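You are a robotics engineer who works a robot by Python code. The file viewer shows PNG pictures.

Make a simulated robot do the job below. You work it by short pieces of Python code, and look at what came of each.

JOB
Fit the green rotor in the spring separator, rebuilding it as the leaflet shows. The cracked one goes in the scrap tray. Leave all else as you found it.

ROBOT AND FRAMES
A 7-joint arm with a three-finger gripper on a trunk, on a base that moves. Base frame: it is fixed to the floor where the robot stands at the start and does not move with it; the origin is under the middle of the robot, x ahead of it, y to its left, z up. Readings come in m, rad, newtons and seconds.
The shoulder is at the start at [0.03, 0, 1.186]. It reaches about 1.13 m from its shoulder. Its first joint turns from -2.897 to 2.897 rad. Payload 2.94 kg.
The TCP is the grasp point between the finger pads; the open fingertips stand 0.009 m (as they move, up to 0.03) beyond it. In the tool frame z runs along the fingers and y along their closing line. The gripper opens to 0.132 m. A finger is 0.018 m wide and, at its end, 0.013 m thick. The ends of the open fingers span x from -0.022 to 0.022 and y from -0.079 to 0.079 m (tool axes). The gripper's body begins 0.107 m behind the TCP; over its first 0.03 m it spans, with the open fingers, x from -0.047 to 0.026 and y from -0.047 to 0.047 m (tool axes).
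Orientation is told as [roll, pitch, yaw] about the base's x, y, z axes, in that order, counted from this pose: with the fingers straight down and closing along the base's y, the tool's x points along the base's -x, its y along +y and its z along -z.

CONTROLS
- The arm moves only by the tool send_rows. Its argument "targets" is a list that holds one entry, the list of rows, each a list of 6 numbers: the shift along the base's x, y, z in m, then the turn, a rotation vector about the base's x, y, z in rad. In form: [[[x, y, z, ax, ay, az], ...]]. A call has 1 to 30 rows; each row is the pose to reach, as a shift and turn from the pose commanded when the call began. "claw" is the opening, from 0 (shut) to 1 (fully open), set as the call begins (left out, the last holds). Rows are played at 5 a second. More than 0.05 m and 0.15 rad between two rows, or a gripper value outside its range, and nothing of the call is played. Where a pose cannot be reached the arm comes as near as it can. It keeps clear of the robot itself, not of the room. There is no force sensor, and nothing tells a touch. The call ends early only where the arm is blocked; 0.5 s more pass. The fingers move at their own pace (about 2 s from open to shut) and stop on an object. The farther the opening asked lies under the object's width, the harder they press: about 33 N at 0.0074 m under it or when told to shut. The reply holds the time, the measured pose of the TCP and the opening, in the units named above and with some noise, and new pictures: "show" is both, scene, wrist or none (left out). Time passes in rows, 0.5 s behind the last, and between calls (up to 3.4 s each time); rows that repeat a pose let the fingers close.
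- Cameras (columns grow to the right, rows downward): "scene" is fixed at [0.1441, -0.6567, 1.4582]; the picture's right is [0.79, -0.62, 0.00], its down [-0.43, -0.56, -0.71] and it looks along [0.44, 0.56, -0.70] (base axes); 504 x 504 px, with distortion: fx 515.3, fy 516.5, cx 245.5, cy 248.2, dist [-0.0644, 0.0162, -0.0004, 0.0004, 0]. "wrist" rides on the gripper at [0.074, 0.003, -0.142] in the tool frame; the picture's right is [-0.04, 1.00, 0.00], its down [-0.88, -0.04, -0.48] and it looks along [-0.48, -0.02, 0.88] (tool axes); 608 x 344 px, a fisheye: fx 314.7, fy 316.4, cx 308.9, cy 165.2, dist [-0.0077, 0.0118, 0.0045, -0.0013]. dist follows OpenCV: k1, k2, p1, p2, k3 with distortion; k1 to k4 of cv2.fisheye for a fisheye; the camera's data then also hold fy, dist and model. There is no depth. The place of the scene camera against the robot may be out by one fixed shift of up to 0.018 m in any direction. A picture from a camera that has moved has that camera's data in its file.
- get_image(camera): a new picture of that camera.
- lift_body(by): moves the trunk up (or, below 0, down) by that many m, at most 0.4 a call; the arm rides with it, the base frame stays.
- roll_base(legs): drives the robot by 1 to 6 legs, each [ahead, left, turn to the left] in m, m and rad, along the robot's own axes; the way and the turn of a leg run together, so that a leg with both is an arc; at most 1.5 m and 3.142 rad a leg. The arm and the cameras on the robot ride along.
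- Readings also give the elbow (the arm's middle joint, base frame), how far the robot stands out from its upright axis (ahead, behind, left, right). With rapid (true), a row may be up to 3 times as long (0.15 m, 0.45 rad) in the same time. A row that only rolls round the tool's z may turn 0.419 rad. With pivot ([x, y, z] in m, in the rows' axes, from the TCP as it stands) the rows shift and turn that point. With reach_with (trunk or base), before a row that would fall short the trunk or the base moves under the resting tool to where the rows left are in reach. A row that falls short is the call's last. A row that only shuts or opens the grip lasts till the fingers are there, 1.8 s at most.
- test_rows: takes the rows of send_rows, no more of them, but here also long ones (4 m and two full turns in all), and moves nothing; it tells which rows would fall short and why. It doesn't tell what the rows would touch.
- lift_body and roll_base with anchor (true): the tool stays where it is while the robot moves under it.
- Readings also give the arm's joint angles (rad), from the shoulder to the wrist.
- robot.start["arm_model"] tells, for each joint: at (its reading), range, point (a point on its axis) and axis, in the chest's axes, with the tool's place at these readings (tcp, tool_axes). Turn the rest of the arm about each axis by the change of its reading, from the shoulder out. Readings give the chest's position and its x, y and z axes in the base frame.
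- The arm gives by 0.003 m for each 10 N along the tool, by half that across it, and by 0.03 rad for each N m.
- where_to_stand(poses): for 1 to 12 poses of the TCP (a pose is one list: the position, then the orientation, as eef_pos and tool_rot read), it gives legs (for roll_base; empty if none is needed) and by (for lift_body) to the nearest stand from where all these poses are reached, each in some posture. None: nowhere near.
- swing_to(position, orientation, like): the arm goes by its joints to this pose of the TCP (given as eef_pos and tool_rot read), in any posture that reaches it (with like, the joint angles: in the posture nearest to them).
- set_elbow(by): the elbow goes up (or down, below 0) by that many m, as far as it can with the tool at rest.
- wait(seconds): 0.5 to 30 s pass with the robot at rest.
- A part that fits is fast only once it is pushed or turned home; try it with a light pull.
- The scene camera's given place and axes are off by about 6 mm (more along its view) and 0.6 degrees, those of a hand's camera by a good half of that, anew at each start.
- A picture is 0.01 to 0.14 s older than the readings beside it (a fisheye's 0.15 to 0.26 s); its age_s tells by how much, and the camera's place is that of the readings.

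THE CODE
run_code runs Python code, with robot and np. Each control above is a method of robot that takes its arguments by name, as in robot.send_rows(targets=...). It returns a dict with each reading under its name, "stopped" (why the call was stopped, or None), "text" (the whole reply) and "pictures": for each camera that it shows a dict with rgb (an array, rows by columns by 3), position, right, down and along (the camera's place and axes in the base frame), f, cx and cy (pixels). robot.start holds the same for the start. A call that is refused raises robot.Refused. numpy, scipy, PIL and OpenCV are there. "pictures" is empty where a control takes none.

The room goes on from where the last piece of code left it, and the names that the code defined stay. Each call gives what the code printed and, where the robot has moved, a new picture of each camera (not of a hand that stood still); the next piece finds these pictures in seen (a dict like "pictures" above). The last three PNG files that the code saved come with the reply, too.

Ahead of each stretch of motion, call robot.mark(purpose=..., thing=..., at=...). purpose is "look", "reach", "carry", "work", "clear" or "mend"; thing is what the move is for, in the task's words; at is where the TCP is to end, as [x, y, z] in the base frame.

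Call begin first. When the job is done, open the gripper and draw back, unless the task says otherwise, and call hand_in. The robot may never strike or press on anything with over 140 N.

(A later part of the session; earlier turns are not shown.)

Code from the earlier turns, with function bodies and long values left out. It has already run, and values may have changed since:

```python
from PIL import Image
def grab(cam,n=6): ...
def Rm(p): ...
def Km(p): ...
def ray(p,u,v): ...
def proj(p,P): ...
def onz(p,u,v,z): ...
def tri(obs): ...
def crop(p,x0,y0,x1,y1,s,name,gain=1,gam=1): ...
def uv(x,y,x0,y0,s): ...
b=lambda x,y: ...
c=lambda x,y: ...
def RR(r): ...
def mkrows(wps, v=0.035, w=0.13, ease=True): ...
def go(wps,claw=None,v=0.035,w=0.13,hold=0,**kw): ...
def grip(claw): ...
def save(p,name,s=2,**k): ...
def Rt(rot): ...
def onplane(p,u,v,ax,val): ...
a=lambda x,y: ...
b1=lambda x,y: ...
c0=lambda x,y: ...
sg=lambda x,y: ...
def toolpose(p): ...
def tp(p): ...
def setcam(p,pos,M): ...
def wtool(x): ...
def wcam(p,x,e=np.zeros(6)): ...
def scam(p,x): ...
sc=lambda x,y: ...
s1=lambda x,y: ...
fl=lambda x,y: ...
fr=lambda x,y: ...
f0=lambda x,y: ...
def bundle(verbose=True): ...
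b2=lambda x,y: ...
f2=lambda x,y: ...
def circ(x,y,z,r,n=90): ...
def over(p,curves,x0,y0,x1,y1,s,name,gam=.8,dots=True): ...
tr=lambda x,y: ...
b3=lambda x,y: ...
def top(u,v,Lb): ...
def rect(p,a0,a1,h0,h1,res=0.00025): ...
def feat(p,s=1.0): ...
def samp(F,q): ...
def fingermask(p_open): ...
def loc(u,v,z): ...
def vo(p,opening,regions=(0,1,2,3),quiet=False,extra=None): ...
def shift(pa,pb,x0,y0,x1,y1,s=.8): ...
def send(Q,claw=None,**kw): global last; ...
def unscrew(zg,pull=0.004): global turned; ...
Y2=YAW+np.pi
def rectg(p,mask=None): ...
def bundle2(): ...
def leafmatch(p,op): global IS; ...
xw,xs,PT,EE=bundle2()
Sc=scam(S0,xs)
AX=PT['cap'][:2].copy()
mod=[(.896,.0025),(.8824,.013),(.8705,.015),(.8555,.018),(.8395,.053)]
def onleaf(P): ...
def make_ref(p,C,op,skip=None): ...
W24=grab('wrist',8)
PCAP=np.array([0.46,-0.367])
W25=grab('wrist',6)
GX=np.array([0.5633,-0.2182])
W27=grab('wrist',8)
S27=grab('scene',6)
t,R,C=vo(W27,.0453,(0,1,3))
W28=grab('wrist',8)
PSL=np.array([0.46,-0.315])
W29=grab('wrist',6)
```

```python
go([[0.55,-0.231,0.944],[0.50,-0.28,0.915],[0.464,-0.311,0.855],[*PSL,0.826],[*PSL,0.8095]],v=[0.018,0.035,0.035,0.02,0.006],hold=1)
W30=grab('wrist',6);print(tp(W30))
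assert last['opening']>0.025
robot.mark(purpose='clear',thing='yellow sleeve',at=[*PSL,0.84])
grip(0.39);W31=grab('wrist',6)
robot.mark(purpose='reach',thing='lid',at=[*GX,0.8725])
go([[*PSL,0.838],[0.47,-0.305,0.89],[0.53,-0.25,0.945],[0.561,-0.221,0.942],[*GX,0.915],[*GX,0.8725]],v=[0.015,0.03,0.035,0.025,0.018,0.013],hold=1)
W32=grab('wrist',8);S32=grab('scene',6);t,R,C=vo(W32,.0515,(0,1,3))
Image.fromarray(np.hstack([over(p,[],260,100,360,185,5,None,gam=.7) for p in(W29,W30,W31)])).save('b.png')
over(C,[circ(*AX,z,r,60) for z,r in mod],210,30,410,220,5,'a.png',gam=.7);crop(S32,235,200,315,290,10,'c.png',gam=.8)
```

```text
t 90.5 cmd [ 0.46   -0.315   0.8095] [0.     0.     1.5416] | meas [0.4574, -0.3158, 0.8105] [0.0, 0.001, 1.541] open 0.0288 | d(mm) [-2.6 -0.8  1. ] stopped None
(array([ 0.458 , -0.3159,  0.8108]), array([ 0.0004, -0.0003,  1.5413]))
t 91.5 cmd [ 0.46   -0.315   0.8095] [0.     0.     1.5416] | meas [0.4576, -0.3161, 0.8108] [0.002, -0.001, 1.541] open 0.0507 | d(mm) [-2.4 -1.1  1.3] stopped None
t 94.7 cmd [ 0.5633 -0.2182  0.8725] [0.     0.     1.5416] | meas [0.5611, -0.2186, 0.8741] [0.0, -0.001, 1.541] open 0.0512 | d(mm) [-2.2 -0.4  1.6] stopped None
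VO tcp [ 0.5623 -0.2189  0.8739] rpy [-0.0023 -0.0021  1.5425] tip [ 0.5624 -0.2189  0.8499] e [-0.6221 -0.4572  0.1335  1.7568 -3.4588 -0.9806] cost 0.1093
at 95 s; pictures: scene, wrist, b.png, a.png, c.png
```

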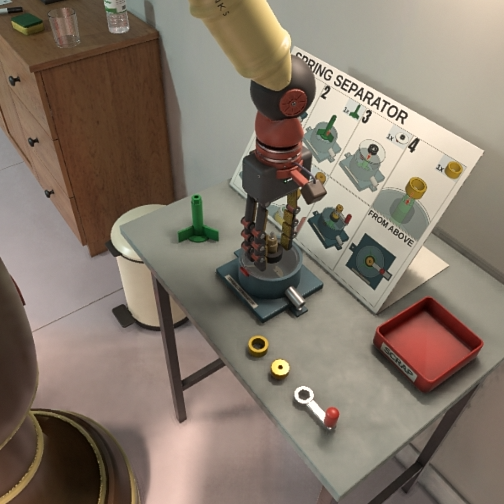

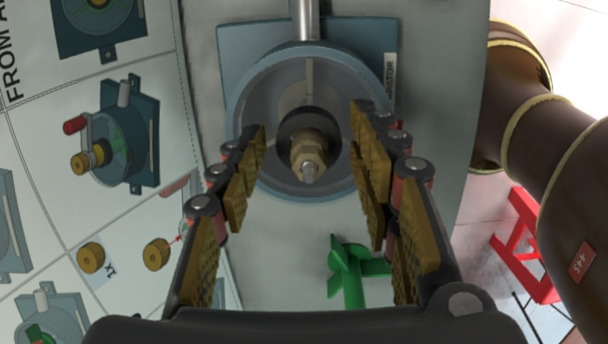

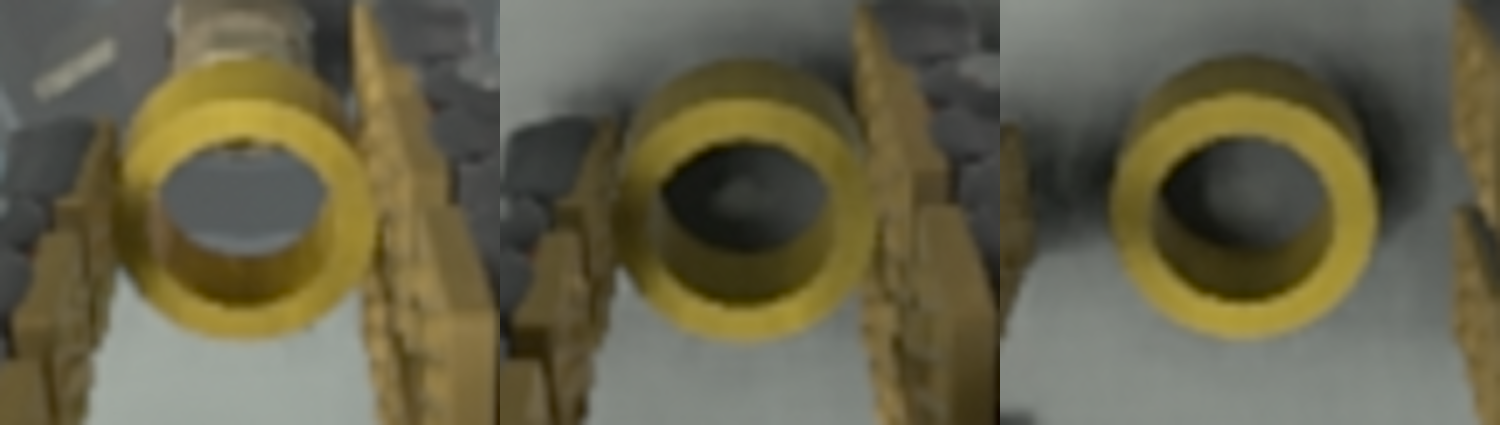

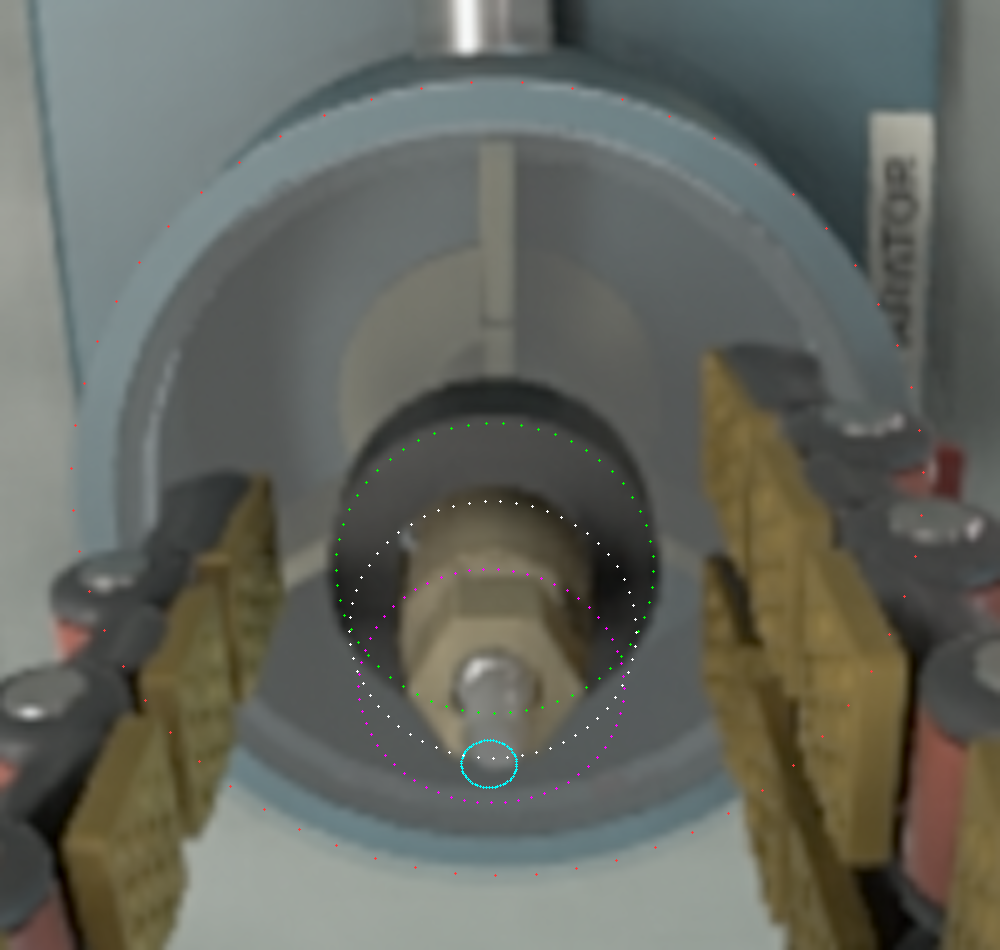

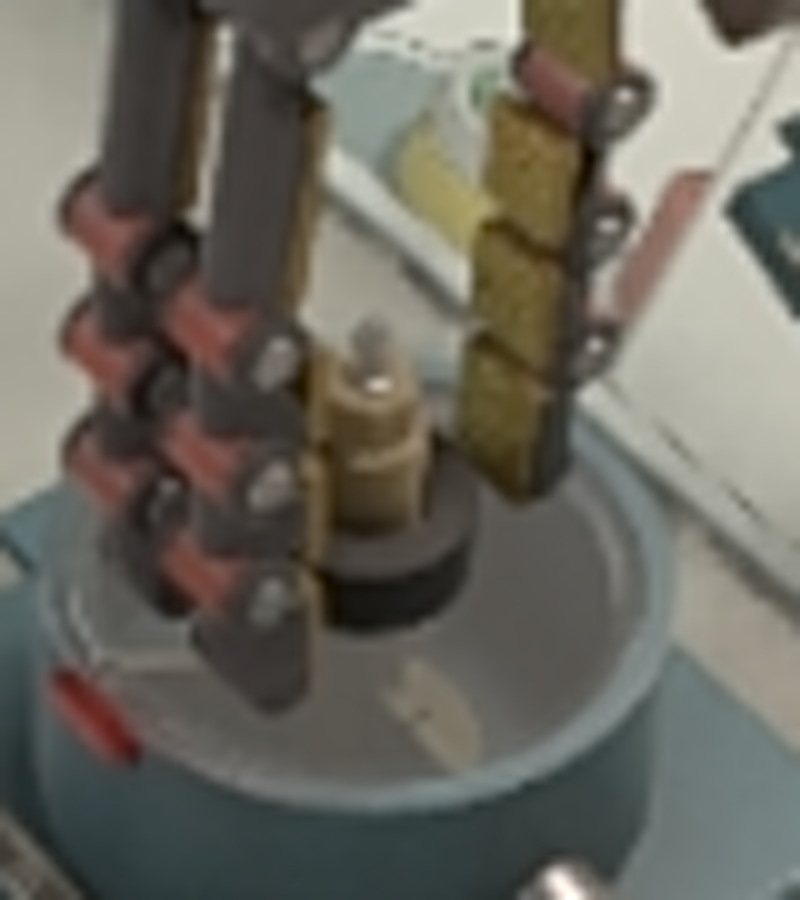

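```python
grip(0.23)
W33=grab('wrist',8);vo(W33,.036,(0,1,3))
PLID=np.array([0.545,-0.385])
robot.mark(purpose='carry',thing='lid',at=[*PLID,0.817])
go([[*GX,0.882]],v=0.004)
if last['eef_pos'][2]>0.880 and last['opening']>0.033:
    go([[*GX,0.946]],v=0.012,hold=1)
W34=grab('wrist',8);S34=grab('scene',8);vo(W34,.036,(0,1))
Image.fromarray(np.hstack([over(p,[],210,30,410,220,3,None,gam=.7) for p in(W33,W34)])).save('a.png');crop(S34,225,185,320,300,9,'c.png',gam=.8)
```

```text
t 96.2 cmd [ 0.5633 -0.2182  0.8725] [0.     0.     1.5416] | meas [0.5612, -0.2188, 0.8745] [0.002, -0.003, 1.54] open 0.0368 | d(mm) [-2.1 -0.6  2. ] stopped None
VO tcp [ 0.561  -0.2176  0.8732] rpy [-0.0144  0.0076  1.5345] tip [ 0.5614 -0.2178  0.8492] e [ -1.1843   0.6303  -0.6119 -11.3671 -14.7068  -6.5239] cost 0.17
t 97.4 cmd [ 0.5633 -0.2182  0.882 ] [0.     0.     1.5416] | meas [0.5616, -0.2173, 0.8822] [0.004, -0.003, 1.54] open 0.0368 | d(mm) [-1.7  0.9  0.2] stopped None
t 99.3 cmd [ 0.5633 -0.2182  0.946 ] [0.     0.     1.5416] | meas [0.5613, -0.2184, 0.9486] [0.004, -0.003, 1.54] open 0.0368 | d(mm) [-2.  -0.2  2.6] stopped None
VO tcp [ 0.5611 -0.2187  0.9474] rpy [-0.0016 -0.0002  1.5413] tip [ 0.5611 -0.2187  0.9234] e [-0.986   0.7896  1.1584 -0.9354 -3.8296 -0.1507] cost 0.012
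at 99 s; pictures: scene, wrist, a.png, c.png
```

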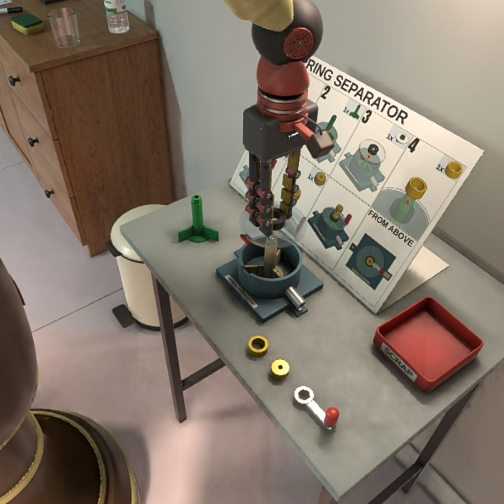

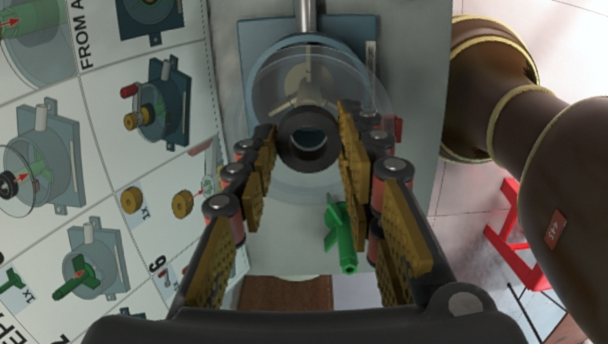

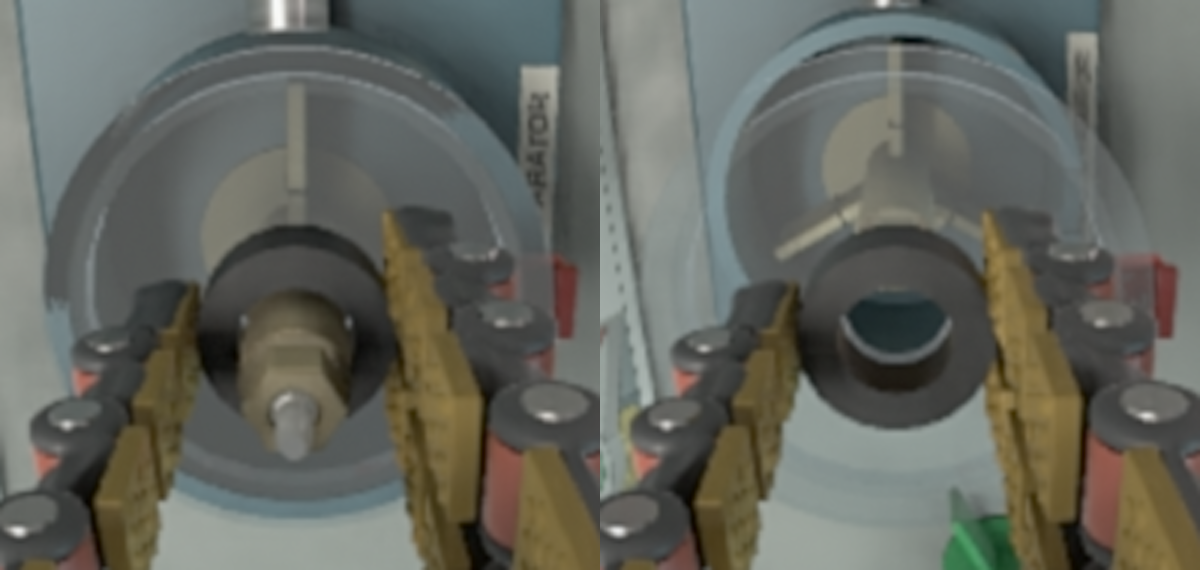

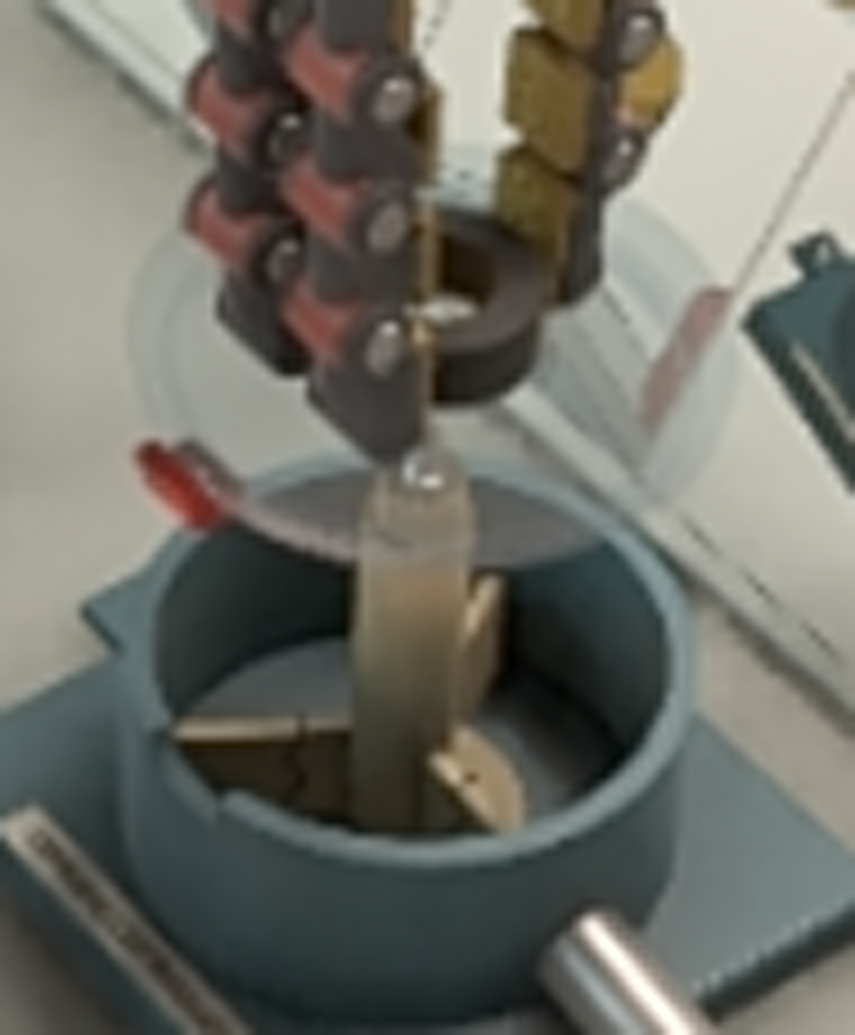

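```python
t,R,C=vo(W34,.036,(0,1));dz=t[2]-0.8742
S34c=scam(S34,xs)
cs=[circ(t[0],t[1],.8425+dz,.0525,80),circ(t[0],t[1],.8355+dz,.047,80),circ(t[0],t[1],.856+dz,.0187,40),circ(*AX,.8395,.053,80),circ(*AX,.8345,.053,80)]
over(S34c,cs,232,195,312,290,11,'a.png');over(C,cs[:3],215,30,410,215,6,'b.png',gam=.7)
```

```text
VO tcp [ 0.5611 -0.2187  0.9474] rpy [-0.0016 -0.0002  1.5413] tip [ 0.5611 -0.2187  0.9234] e [-0.986   0.7896  1.1584 -0.9354 -3.8296 -0.1507] cost 0.012
at 99 s; pictures: a.png, b.png
```

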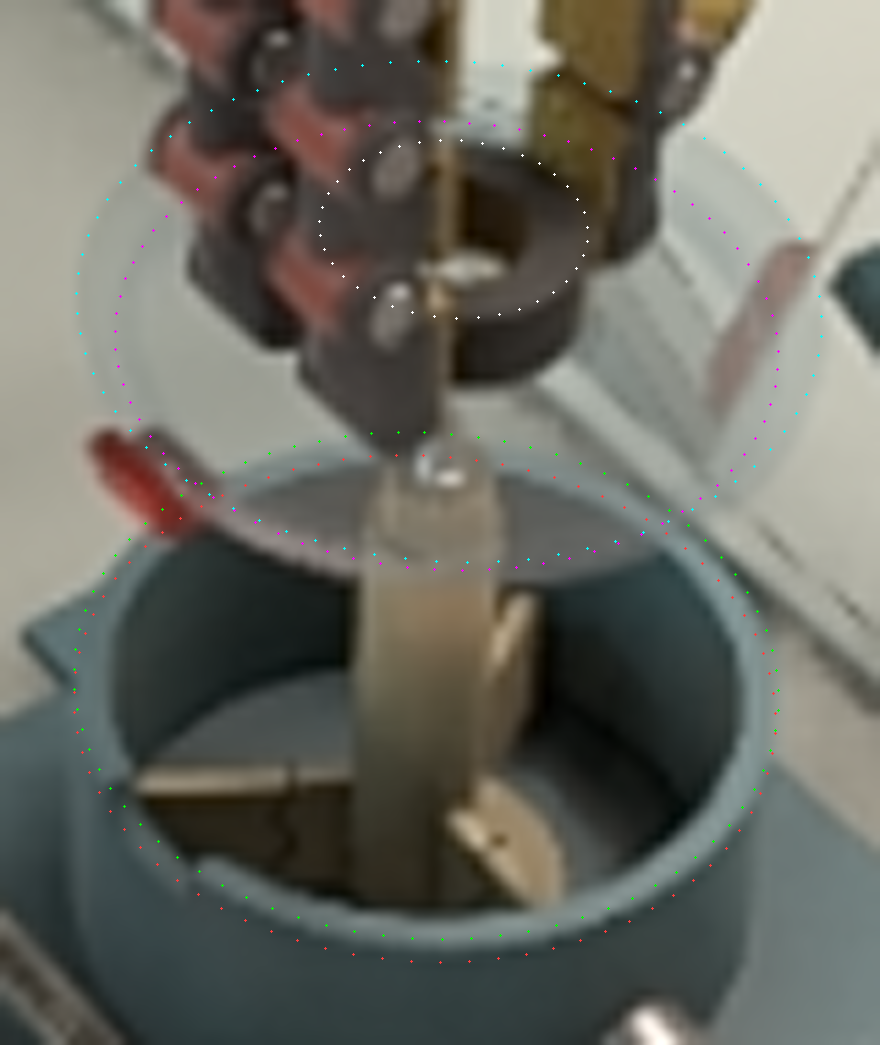

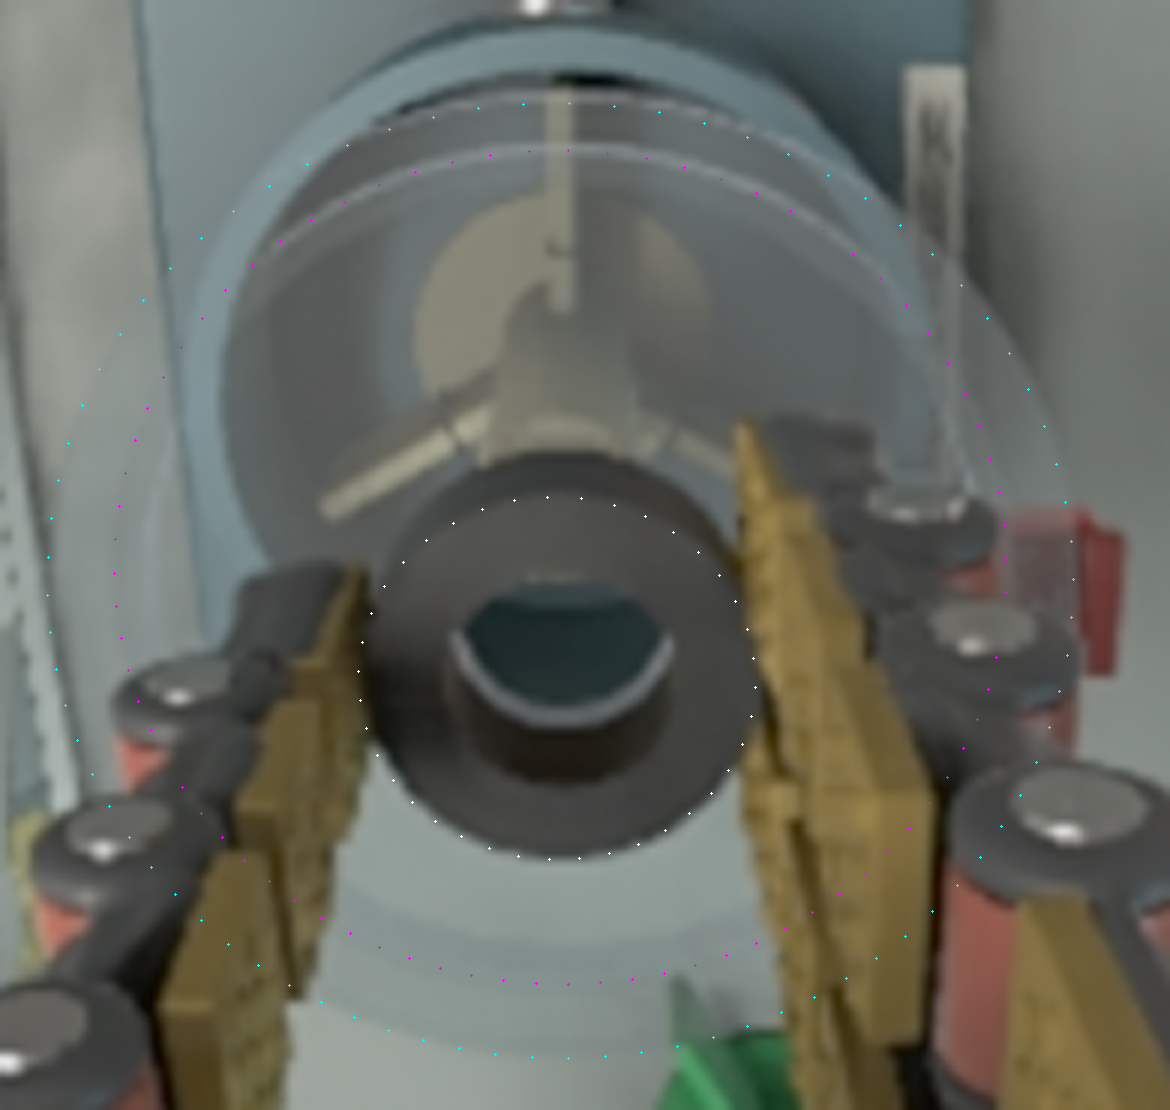

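```python
PLID=np.array([0.543,-0.383])
robot.mark(purpose='carry',thing='lid',at=[*PLID,0.8175])
go([[0.559,-0.245,0.952],[0.55,-0.31,0.942],[0.544,-0.376,0.88],[*PLID,0.836],[*PLID,0.8175]],v=[0.022,0.03,0.03,0.022,0.006],hold=1)
W35=grab('wrist',8);S35=grab('scene',6);print(tp(W35))
Image.fromarray(np.hstack([over(p,[],210,30,410,220,3,None,gam=.7) for p in(W34,W35)])).save('a.png')
q=proj(Sc,[*PLID,.79])[0].astype(int)
over(scam(S35,xs),[circ(*PLID,.7794,.047,60)],q[0]-55,q[1]-50,q[0]+55,q[1]+50,9,'b.png')
```

```text
t 102.2 cmd [ 0.543  -0.383   0.8175] [0.     0.     1.5416] | meas [0.5425, -0.3842, 0.8204] [0.002, -0.003, 1.54] open 0.0368 | d(mm) [-0.5 -1.2  2.9] stopped None
(array([ 0.5413, -0.3839,  0.8203]), array([ 0.0026, -0.0028,  1.5426]))
at 102 s; pictures: scene, wrist, a.png, b.png
```

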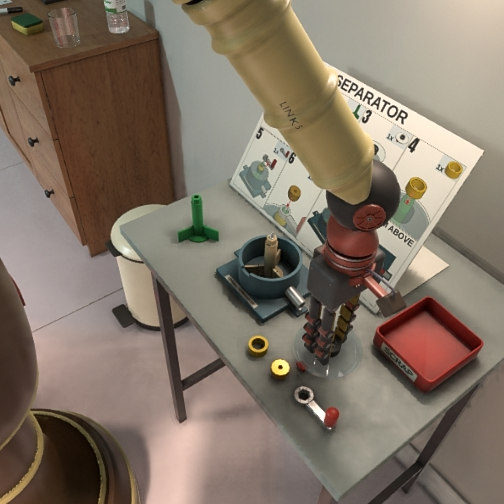

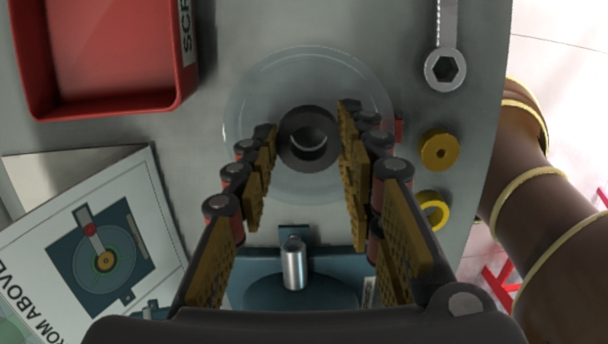

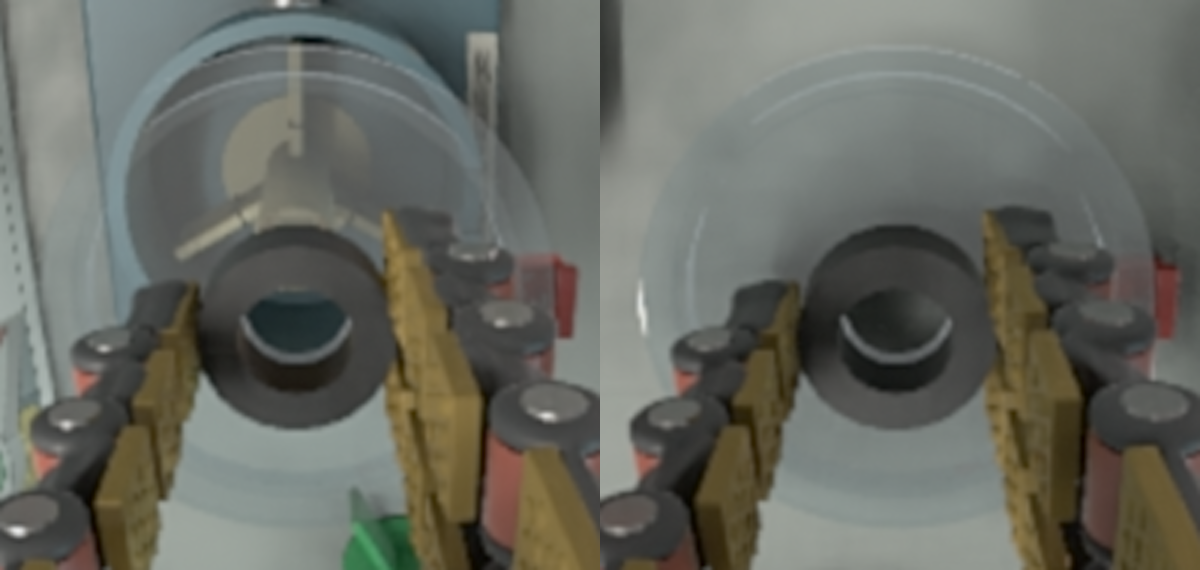

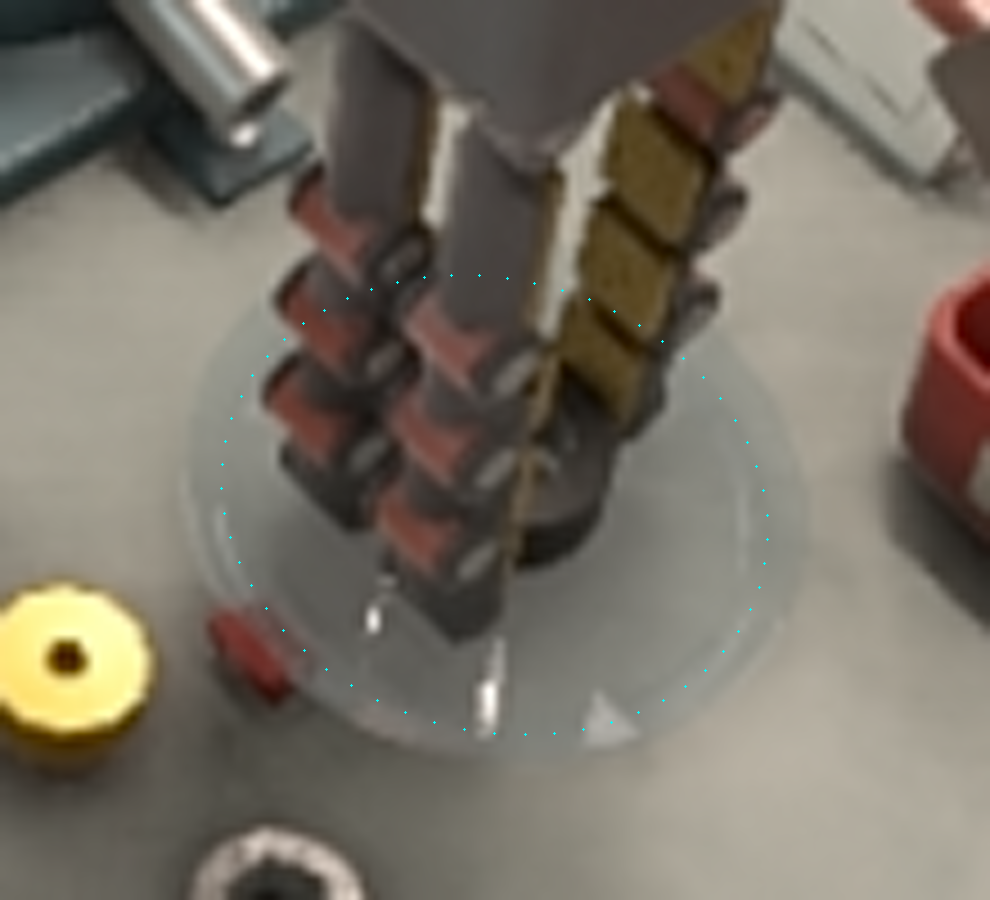

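```python
robot.mark(purpose='clear',thing='lid',at=[*PLID,0.85])
grip(0.37);W36=grab('wrist',6);print(shift(W35,W36,283,103,335,175))
robot.mark(purpose='reach',thing='cracked rotor',at=[*GX,0.8705])
go([[*PLID,0.845],[0.547,-0.35,0.90],[0.558,-0.262,0.947],[0.563,-0.222,0.942],[*GX,0.915],[*GX,0.8705]],v=[0.015,0.03,0.035,0.025,0.018,0.014],hold=1)
W37=grab('wrist',8);S37=grab('scene',6);t,R,C=vo(W37,.049,(0,1))
Image.fromarray(np.hstack([over(p,[],210,30,410,220,3,None,gam=.7) for p in(W35,W36)])).save('b.png')
over(C,[circ(*AX,z,r,40) for z,r in[(.896,.0025),(.8824,.004),(.8714,.0095),(.795,.023),(.8395,.053)]],210,30,410,220,5,'a.png',gam=.7)
```

```text
t 103.2 cmd [ 0.543  -0.383   0.8175] [0.     0.     1.5416] | meas [0.5428, -0.3843, 0.8201] [0.002, -0.001, 1.54] open 0.0488 | d(mm) [-0.2 -1.3  2.6] stopped None
[0.6885 0.2654]
t 106.9 cmd [ 0.5633 -0.2182  0.8705] [0.     0.     1.5416] | meas [0.5623, -0.2179, 0.8712] [0.004, -0.003, 1.54] open 0.0488 | d(mm) [-1.   0.3  0.7] stopped None
VO tcp [ 0.5623 -0.2184  0.8719] rpy [ 0.0019 -0.0017  1.5411] tip [ 0.5623 -0.2183  0.8479] e [-0.6749  0.6062 -0.457  -0.1539 -0.5031  0.6511] cost 0.039
at 107 s; pictures: scene, wrist, b.png, a.png
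```

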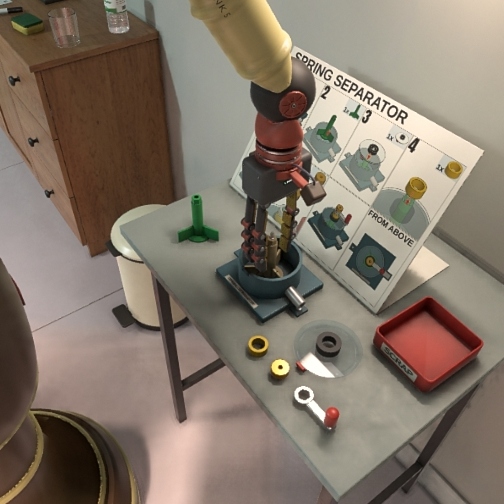

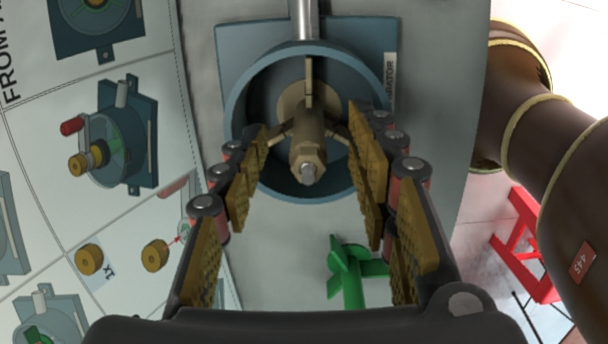

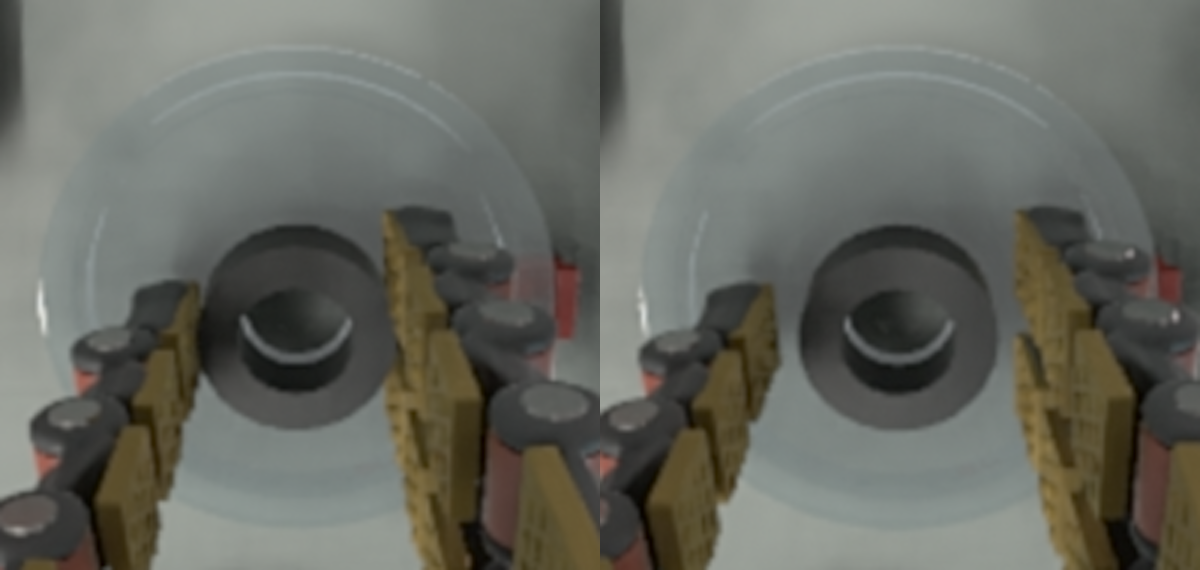

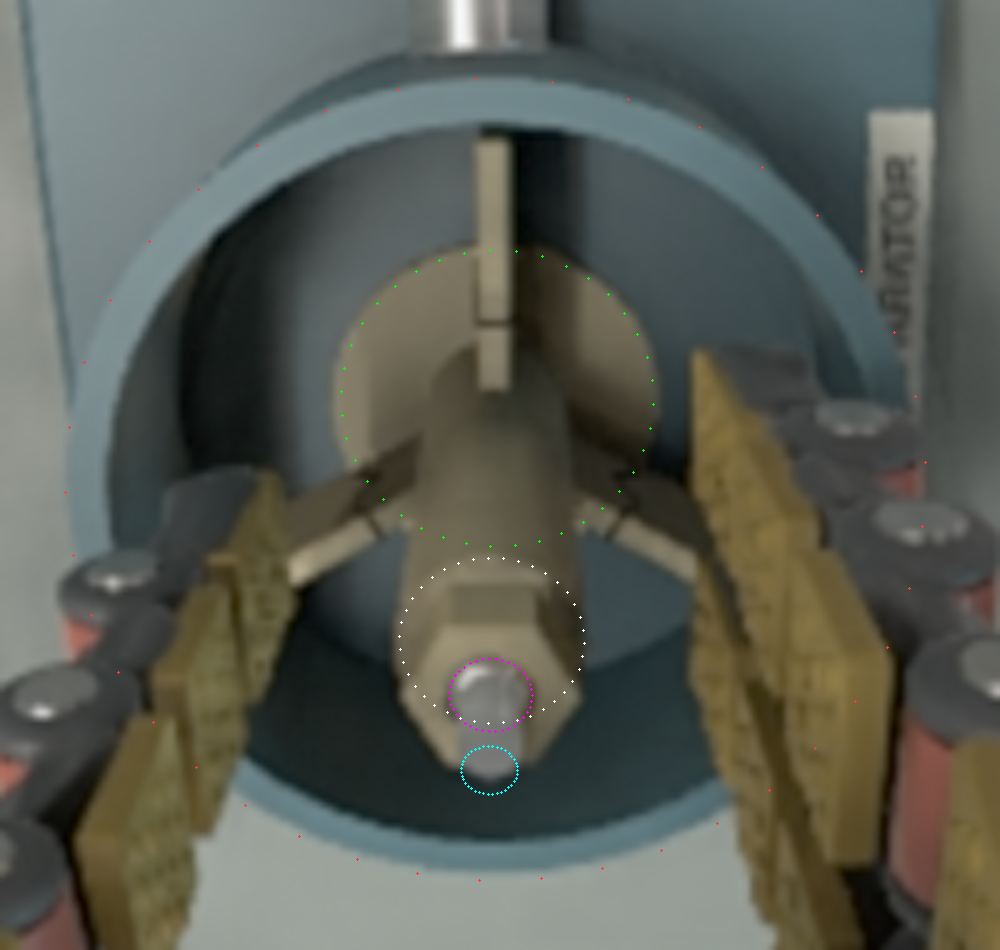

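```python
grip(0.095)
W38=grab('wrist',8);t38,R38,C38=vo(W38,.019,(0,1))
robot.mark(purpose='carry',thing='cracked rotor',at=[0.664,-0.475,0.862])
go([[*GX,0.885]],v=0.006)
if last['eef_pos'][2]>0.883 and last['opening']>0.016:
    go([[*GX,0.985]],v=0.016,hold=1)
W39=grab('wrist',10);S39=grab('scene',10);t39,R39,C39=vo(W39,.019,(0,1))
Image.fromarray(np.hstack([over(p,[],245,30,375,200,5,None,gam=.7) for p in(W38,W39)])).save('a.png');crop(S39,225,165,320,300,8,'c.png',gam=.8)
```

```text
t 108.6 cmd [ 0.5633 -0.2182  0.8705] [0.     0.     1.5416] | meas [0.5622, -0.2177, 0.8717] [0.0, -0.003, 1.54] open 0.0186 | d(mm) [-1.1  0.5  1.2] stopped None
VO tcp [ 0.5622 -0.2179  0.8722] rpy [0.0002 0.0004 1.5408] tip [ 0.5622 -0.2179  0.8482] e [ 1.8005 -0.1101 -0.3424 -0.3833 -1.3547 -2.0994] cost 0.0321
t 109.9 cmd [ 0.5633 -0.2182  0.885 ] [0.     0.     1.5416] | meas [0.5609, -0.2197, 0.8866] [0.002, -0.003, 1.54] open 0.0186 | d(mm) [-2.4 -1.5  1.6] stopped None
t 111.9 cmd [ 0.5633 -0.2182  0.985 ] [0.     0.     1.5416] | meas [0.5625, -0.2177, 0.9856] [0.002, -0.003, 1.542] open 0.0186 | d(mm) [-0.8  0.5  0.6] stopped None
VO tcp [ 0.5613 -0.2184  0.986 ] rpy [-0.003   0.001   1.5415] tip [ 0.5614 -0.2185  0.962 ] e [-1.2902  0.566   0.1777 -3.3075 -3.8596  0.8424] cost 0.0159
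at 112 s; pictures: scene, wrist, a.png, c.png
```

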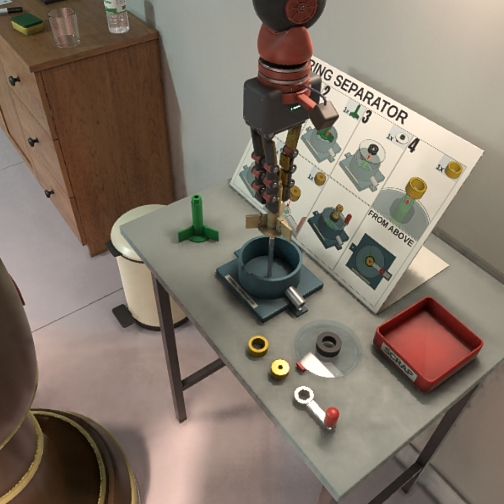

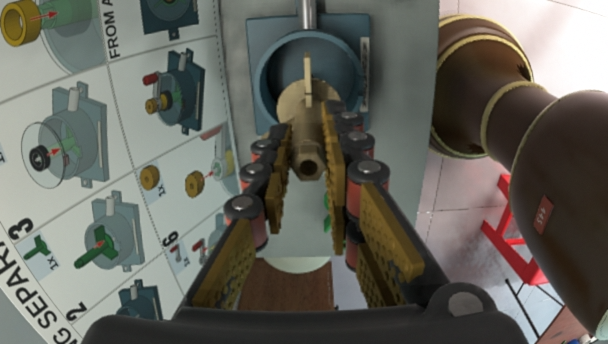

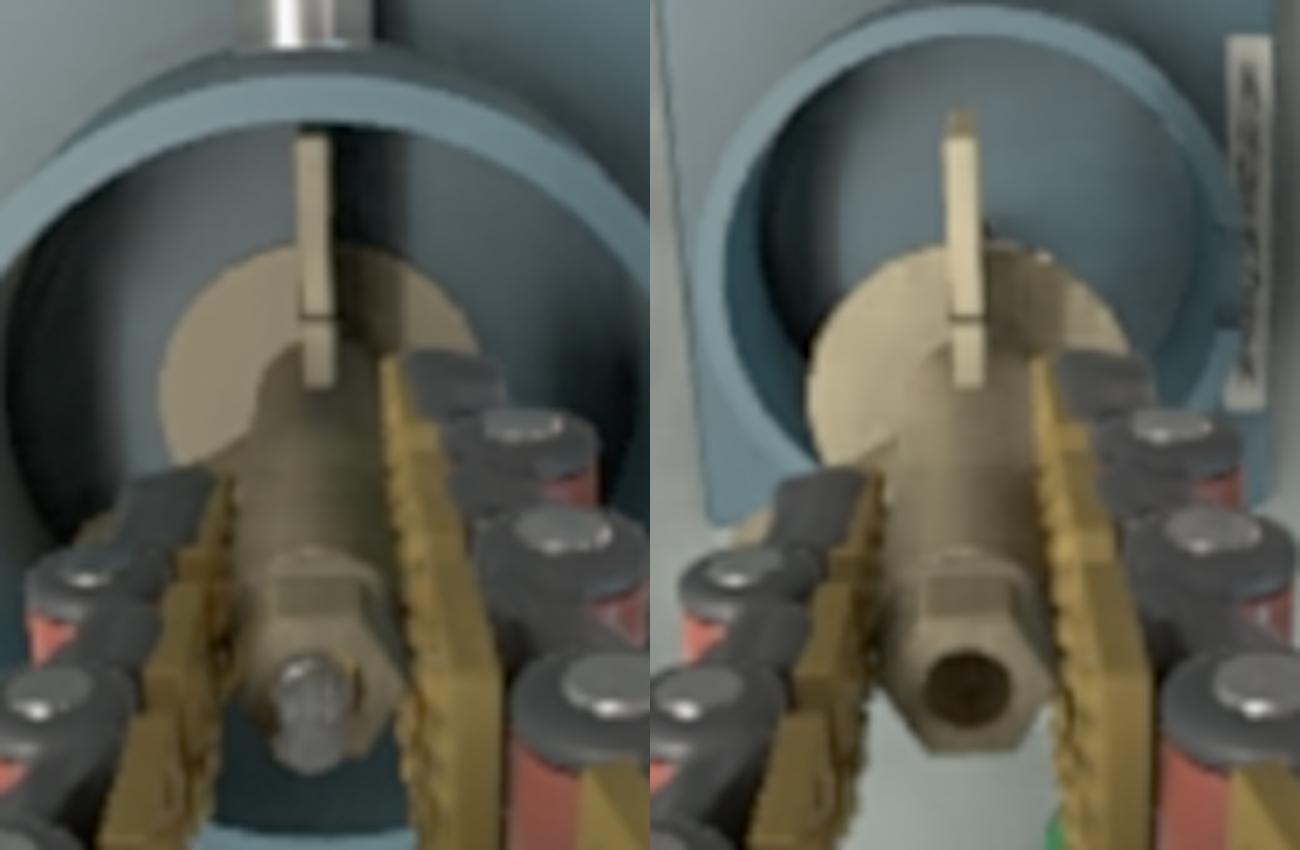

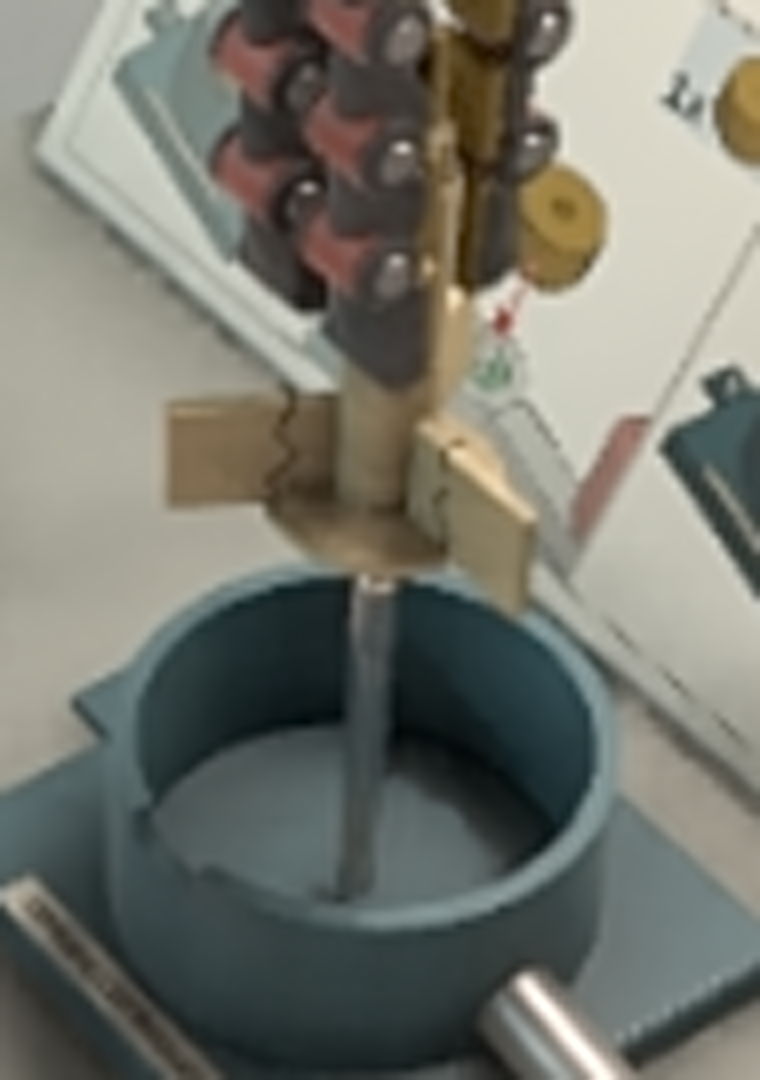

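```python
C35=wcam(W35,xw)
print(tri([(Sc,*tr(122,345)),(C35,178,108)]),tri([(Sc,*tr(480,112)),(C35,33,120)]))
TC=np.array([onz(Sc,*tr(*q),.811) for q in((122,345),(480,112),(866,442),(495,715))]);print(TC,TC.mean(0))
PTR=TC.mean(0)[:2]+[0.001,0.001]
robot.mark(purpose='carry',thing='cracked rotor',at=[*PTR,0.86])
go([[0.568,-0.245,0.99],[0.60,-0.35,0.975],[PTR[0]-.008,PTR[1]+.012,0.93],[*PTR,0.905]],v=[0.022,0.035,0.035,0.015],hold=1)
W40=grab('wrist',6);S40=grab('scene',6)
save(W40,'a.png');crop(S40,360,270,504,410,6,'b.png')
```

```text
(array([ 0.6065, -0.4177,  0.8158]), [array([-0.8, -0.4]), array([-1.2, -2.1])]) (array([ 0.7245, -0.4253,  0.8141]), [array([0., 0.]), array([-0. ,  0.1])])
[[ 0.6104 -0.4171  0.811 ]
 [ 0.7273 -0.4241  0.811 ]
 [ 0.7193 -0.5352  0.811 ]
 [ 0.601  -0.5264  0.811 ]] [ 0.6645 -0.4757  0.811 ]
t 114.9 cmd [ 0.6655 -0.4747  0.905 ] [0.     0.     1.5416] | meas [0.6637, -0.4761, 0.9063] [0.0, -0.003, 1.54] open 0.0186 | d(mm) [-1.8 -1.4  1.3] stopped None
at 115 s; pictures: scene, wrist, a.png, b.png
```

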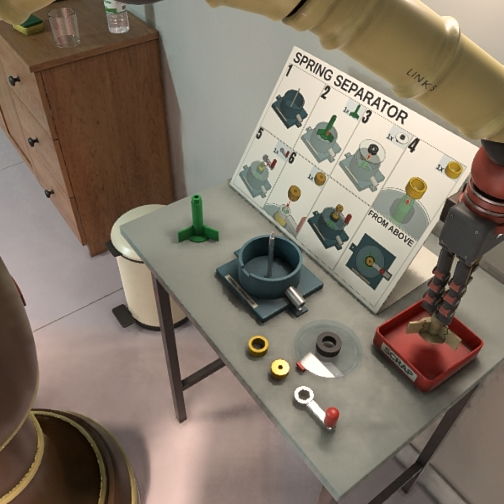

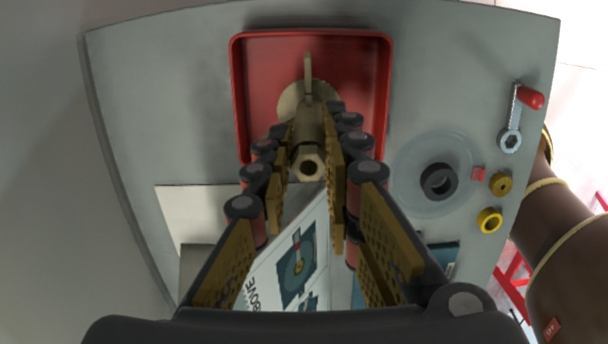

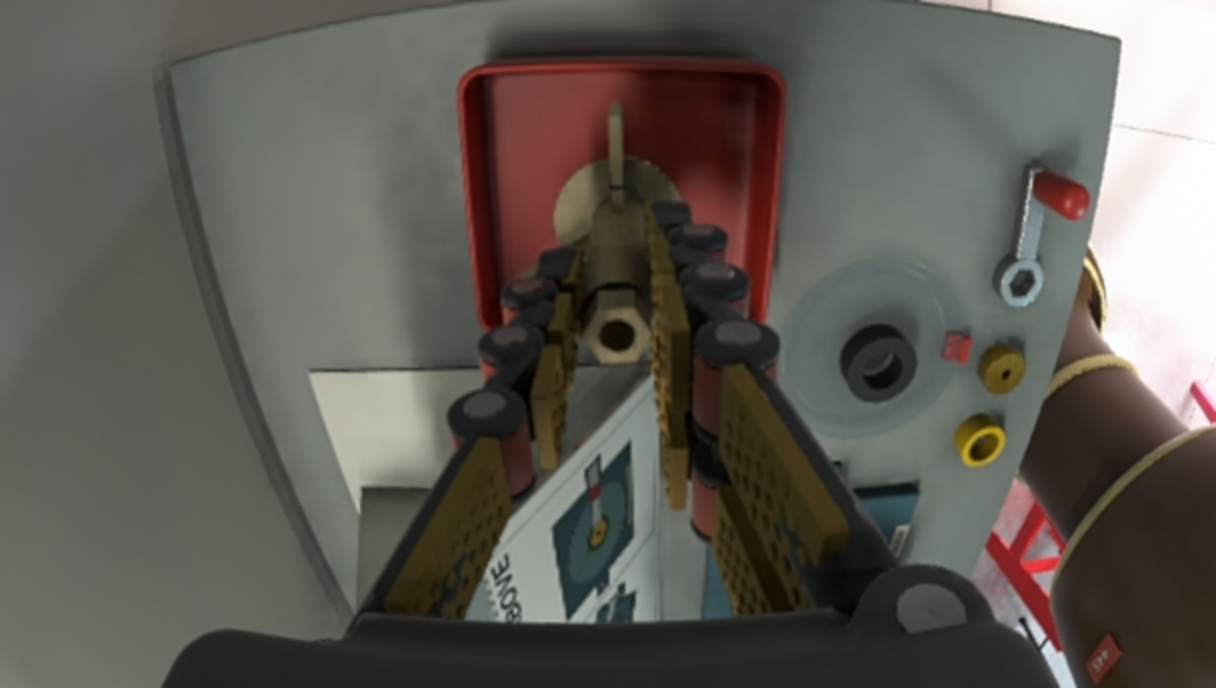

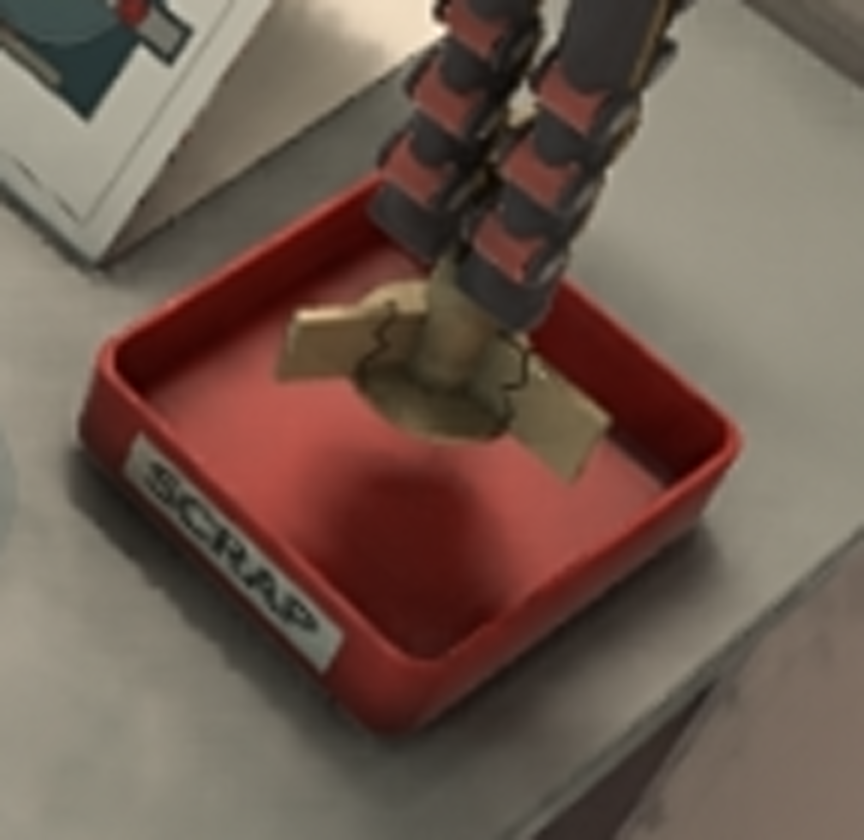

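```python
go([[*PTR,0.872],[*PTR,0.860]],v=[0.016,0.005],hold=1)
W41=grab('wrist',4)
robot.mark(purpose='clear',thing='cracked rotor',at=[*PTR,0.92])
grip(0.31);W42=grab('wrist',4)
G=PT['green'][:2];YG=Y2+np.radians(26.5);GG=G+[0.0014,0.0003]
robot.mark(purpose='reach',thing='green rotor',at=[*GG,0.8575])
go([[*PTR,0.915],[0.645,-0.44,0.955],[0.57,-0.25,0.975,1.75],[0.538,-0.075,0.945,1.98],[*GG,0.915,YG]],v=[0.018,0.03,0.045,0.045,0.02],hold=1)
W43=grab('wrist',10);S43=grab('scene',10);print(tp(W43))
Image.fromarray(np.hstack([over(p,[],245,30,375,200,4,None,gam=.7) for p in(W41,W42)])).save('b.png')
C=wcam(W43,xw)
over(C,[circ(*G,.8685,.0042,30),circ(*G,.858,.01,40),circ(*G,.782,.024,60)],245,30,375,170,7,'a.png',gam=.7)
```

```text
t 116.3 cmd [ 0.6655 -0.4747  0.86  ] [0.     0.     1.5416] | meas [0.6656, -0.4754, 0.8612] [0.002, -0.003, 1.54] open 0.0186 | d(mm) [ 0.1 -0.7  1.2] stopped None
t 117.7 cmd [ 0.6655 -0.4747  0.86  ] [0.     0.     1.5416] | meas [0.6645, -0.4759, 0.8604] [0.004, -0.005, 1.54] open 0.0402 | d(mm) [-1.  -1.2  0.4] stopped None
t 122.0 cmd [ 0.5342 -0.0468  0.915 ] [0.     0.     2.0041] | meas [0.5322, -0.049, 0.9148] [-0.003, 0.0, 2.004] open 0.0402 | d(mm) [-2.  -2.2 -0.2] stopped None
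(array([ 0.5335, -0.0489,  0.9157]), array([-0.0018, -0.0004,  2.0052]))
at 122 s; pictures: scene, wrist, b.png, a.png
```

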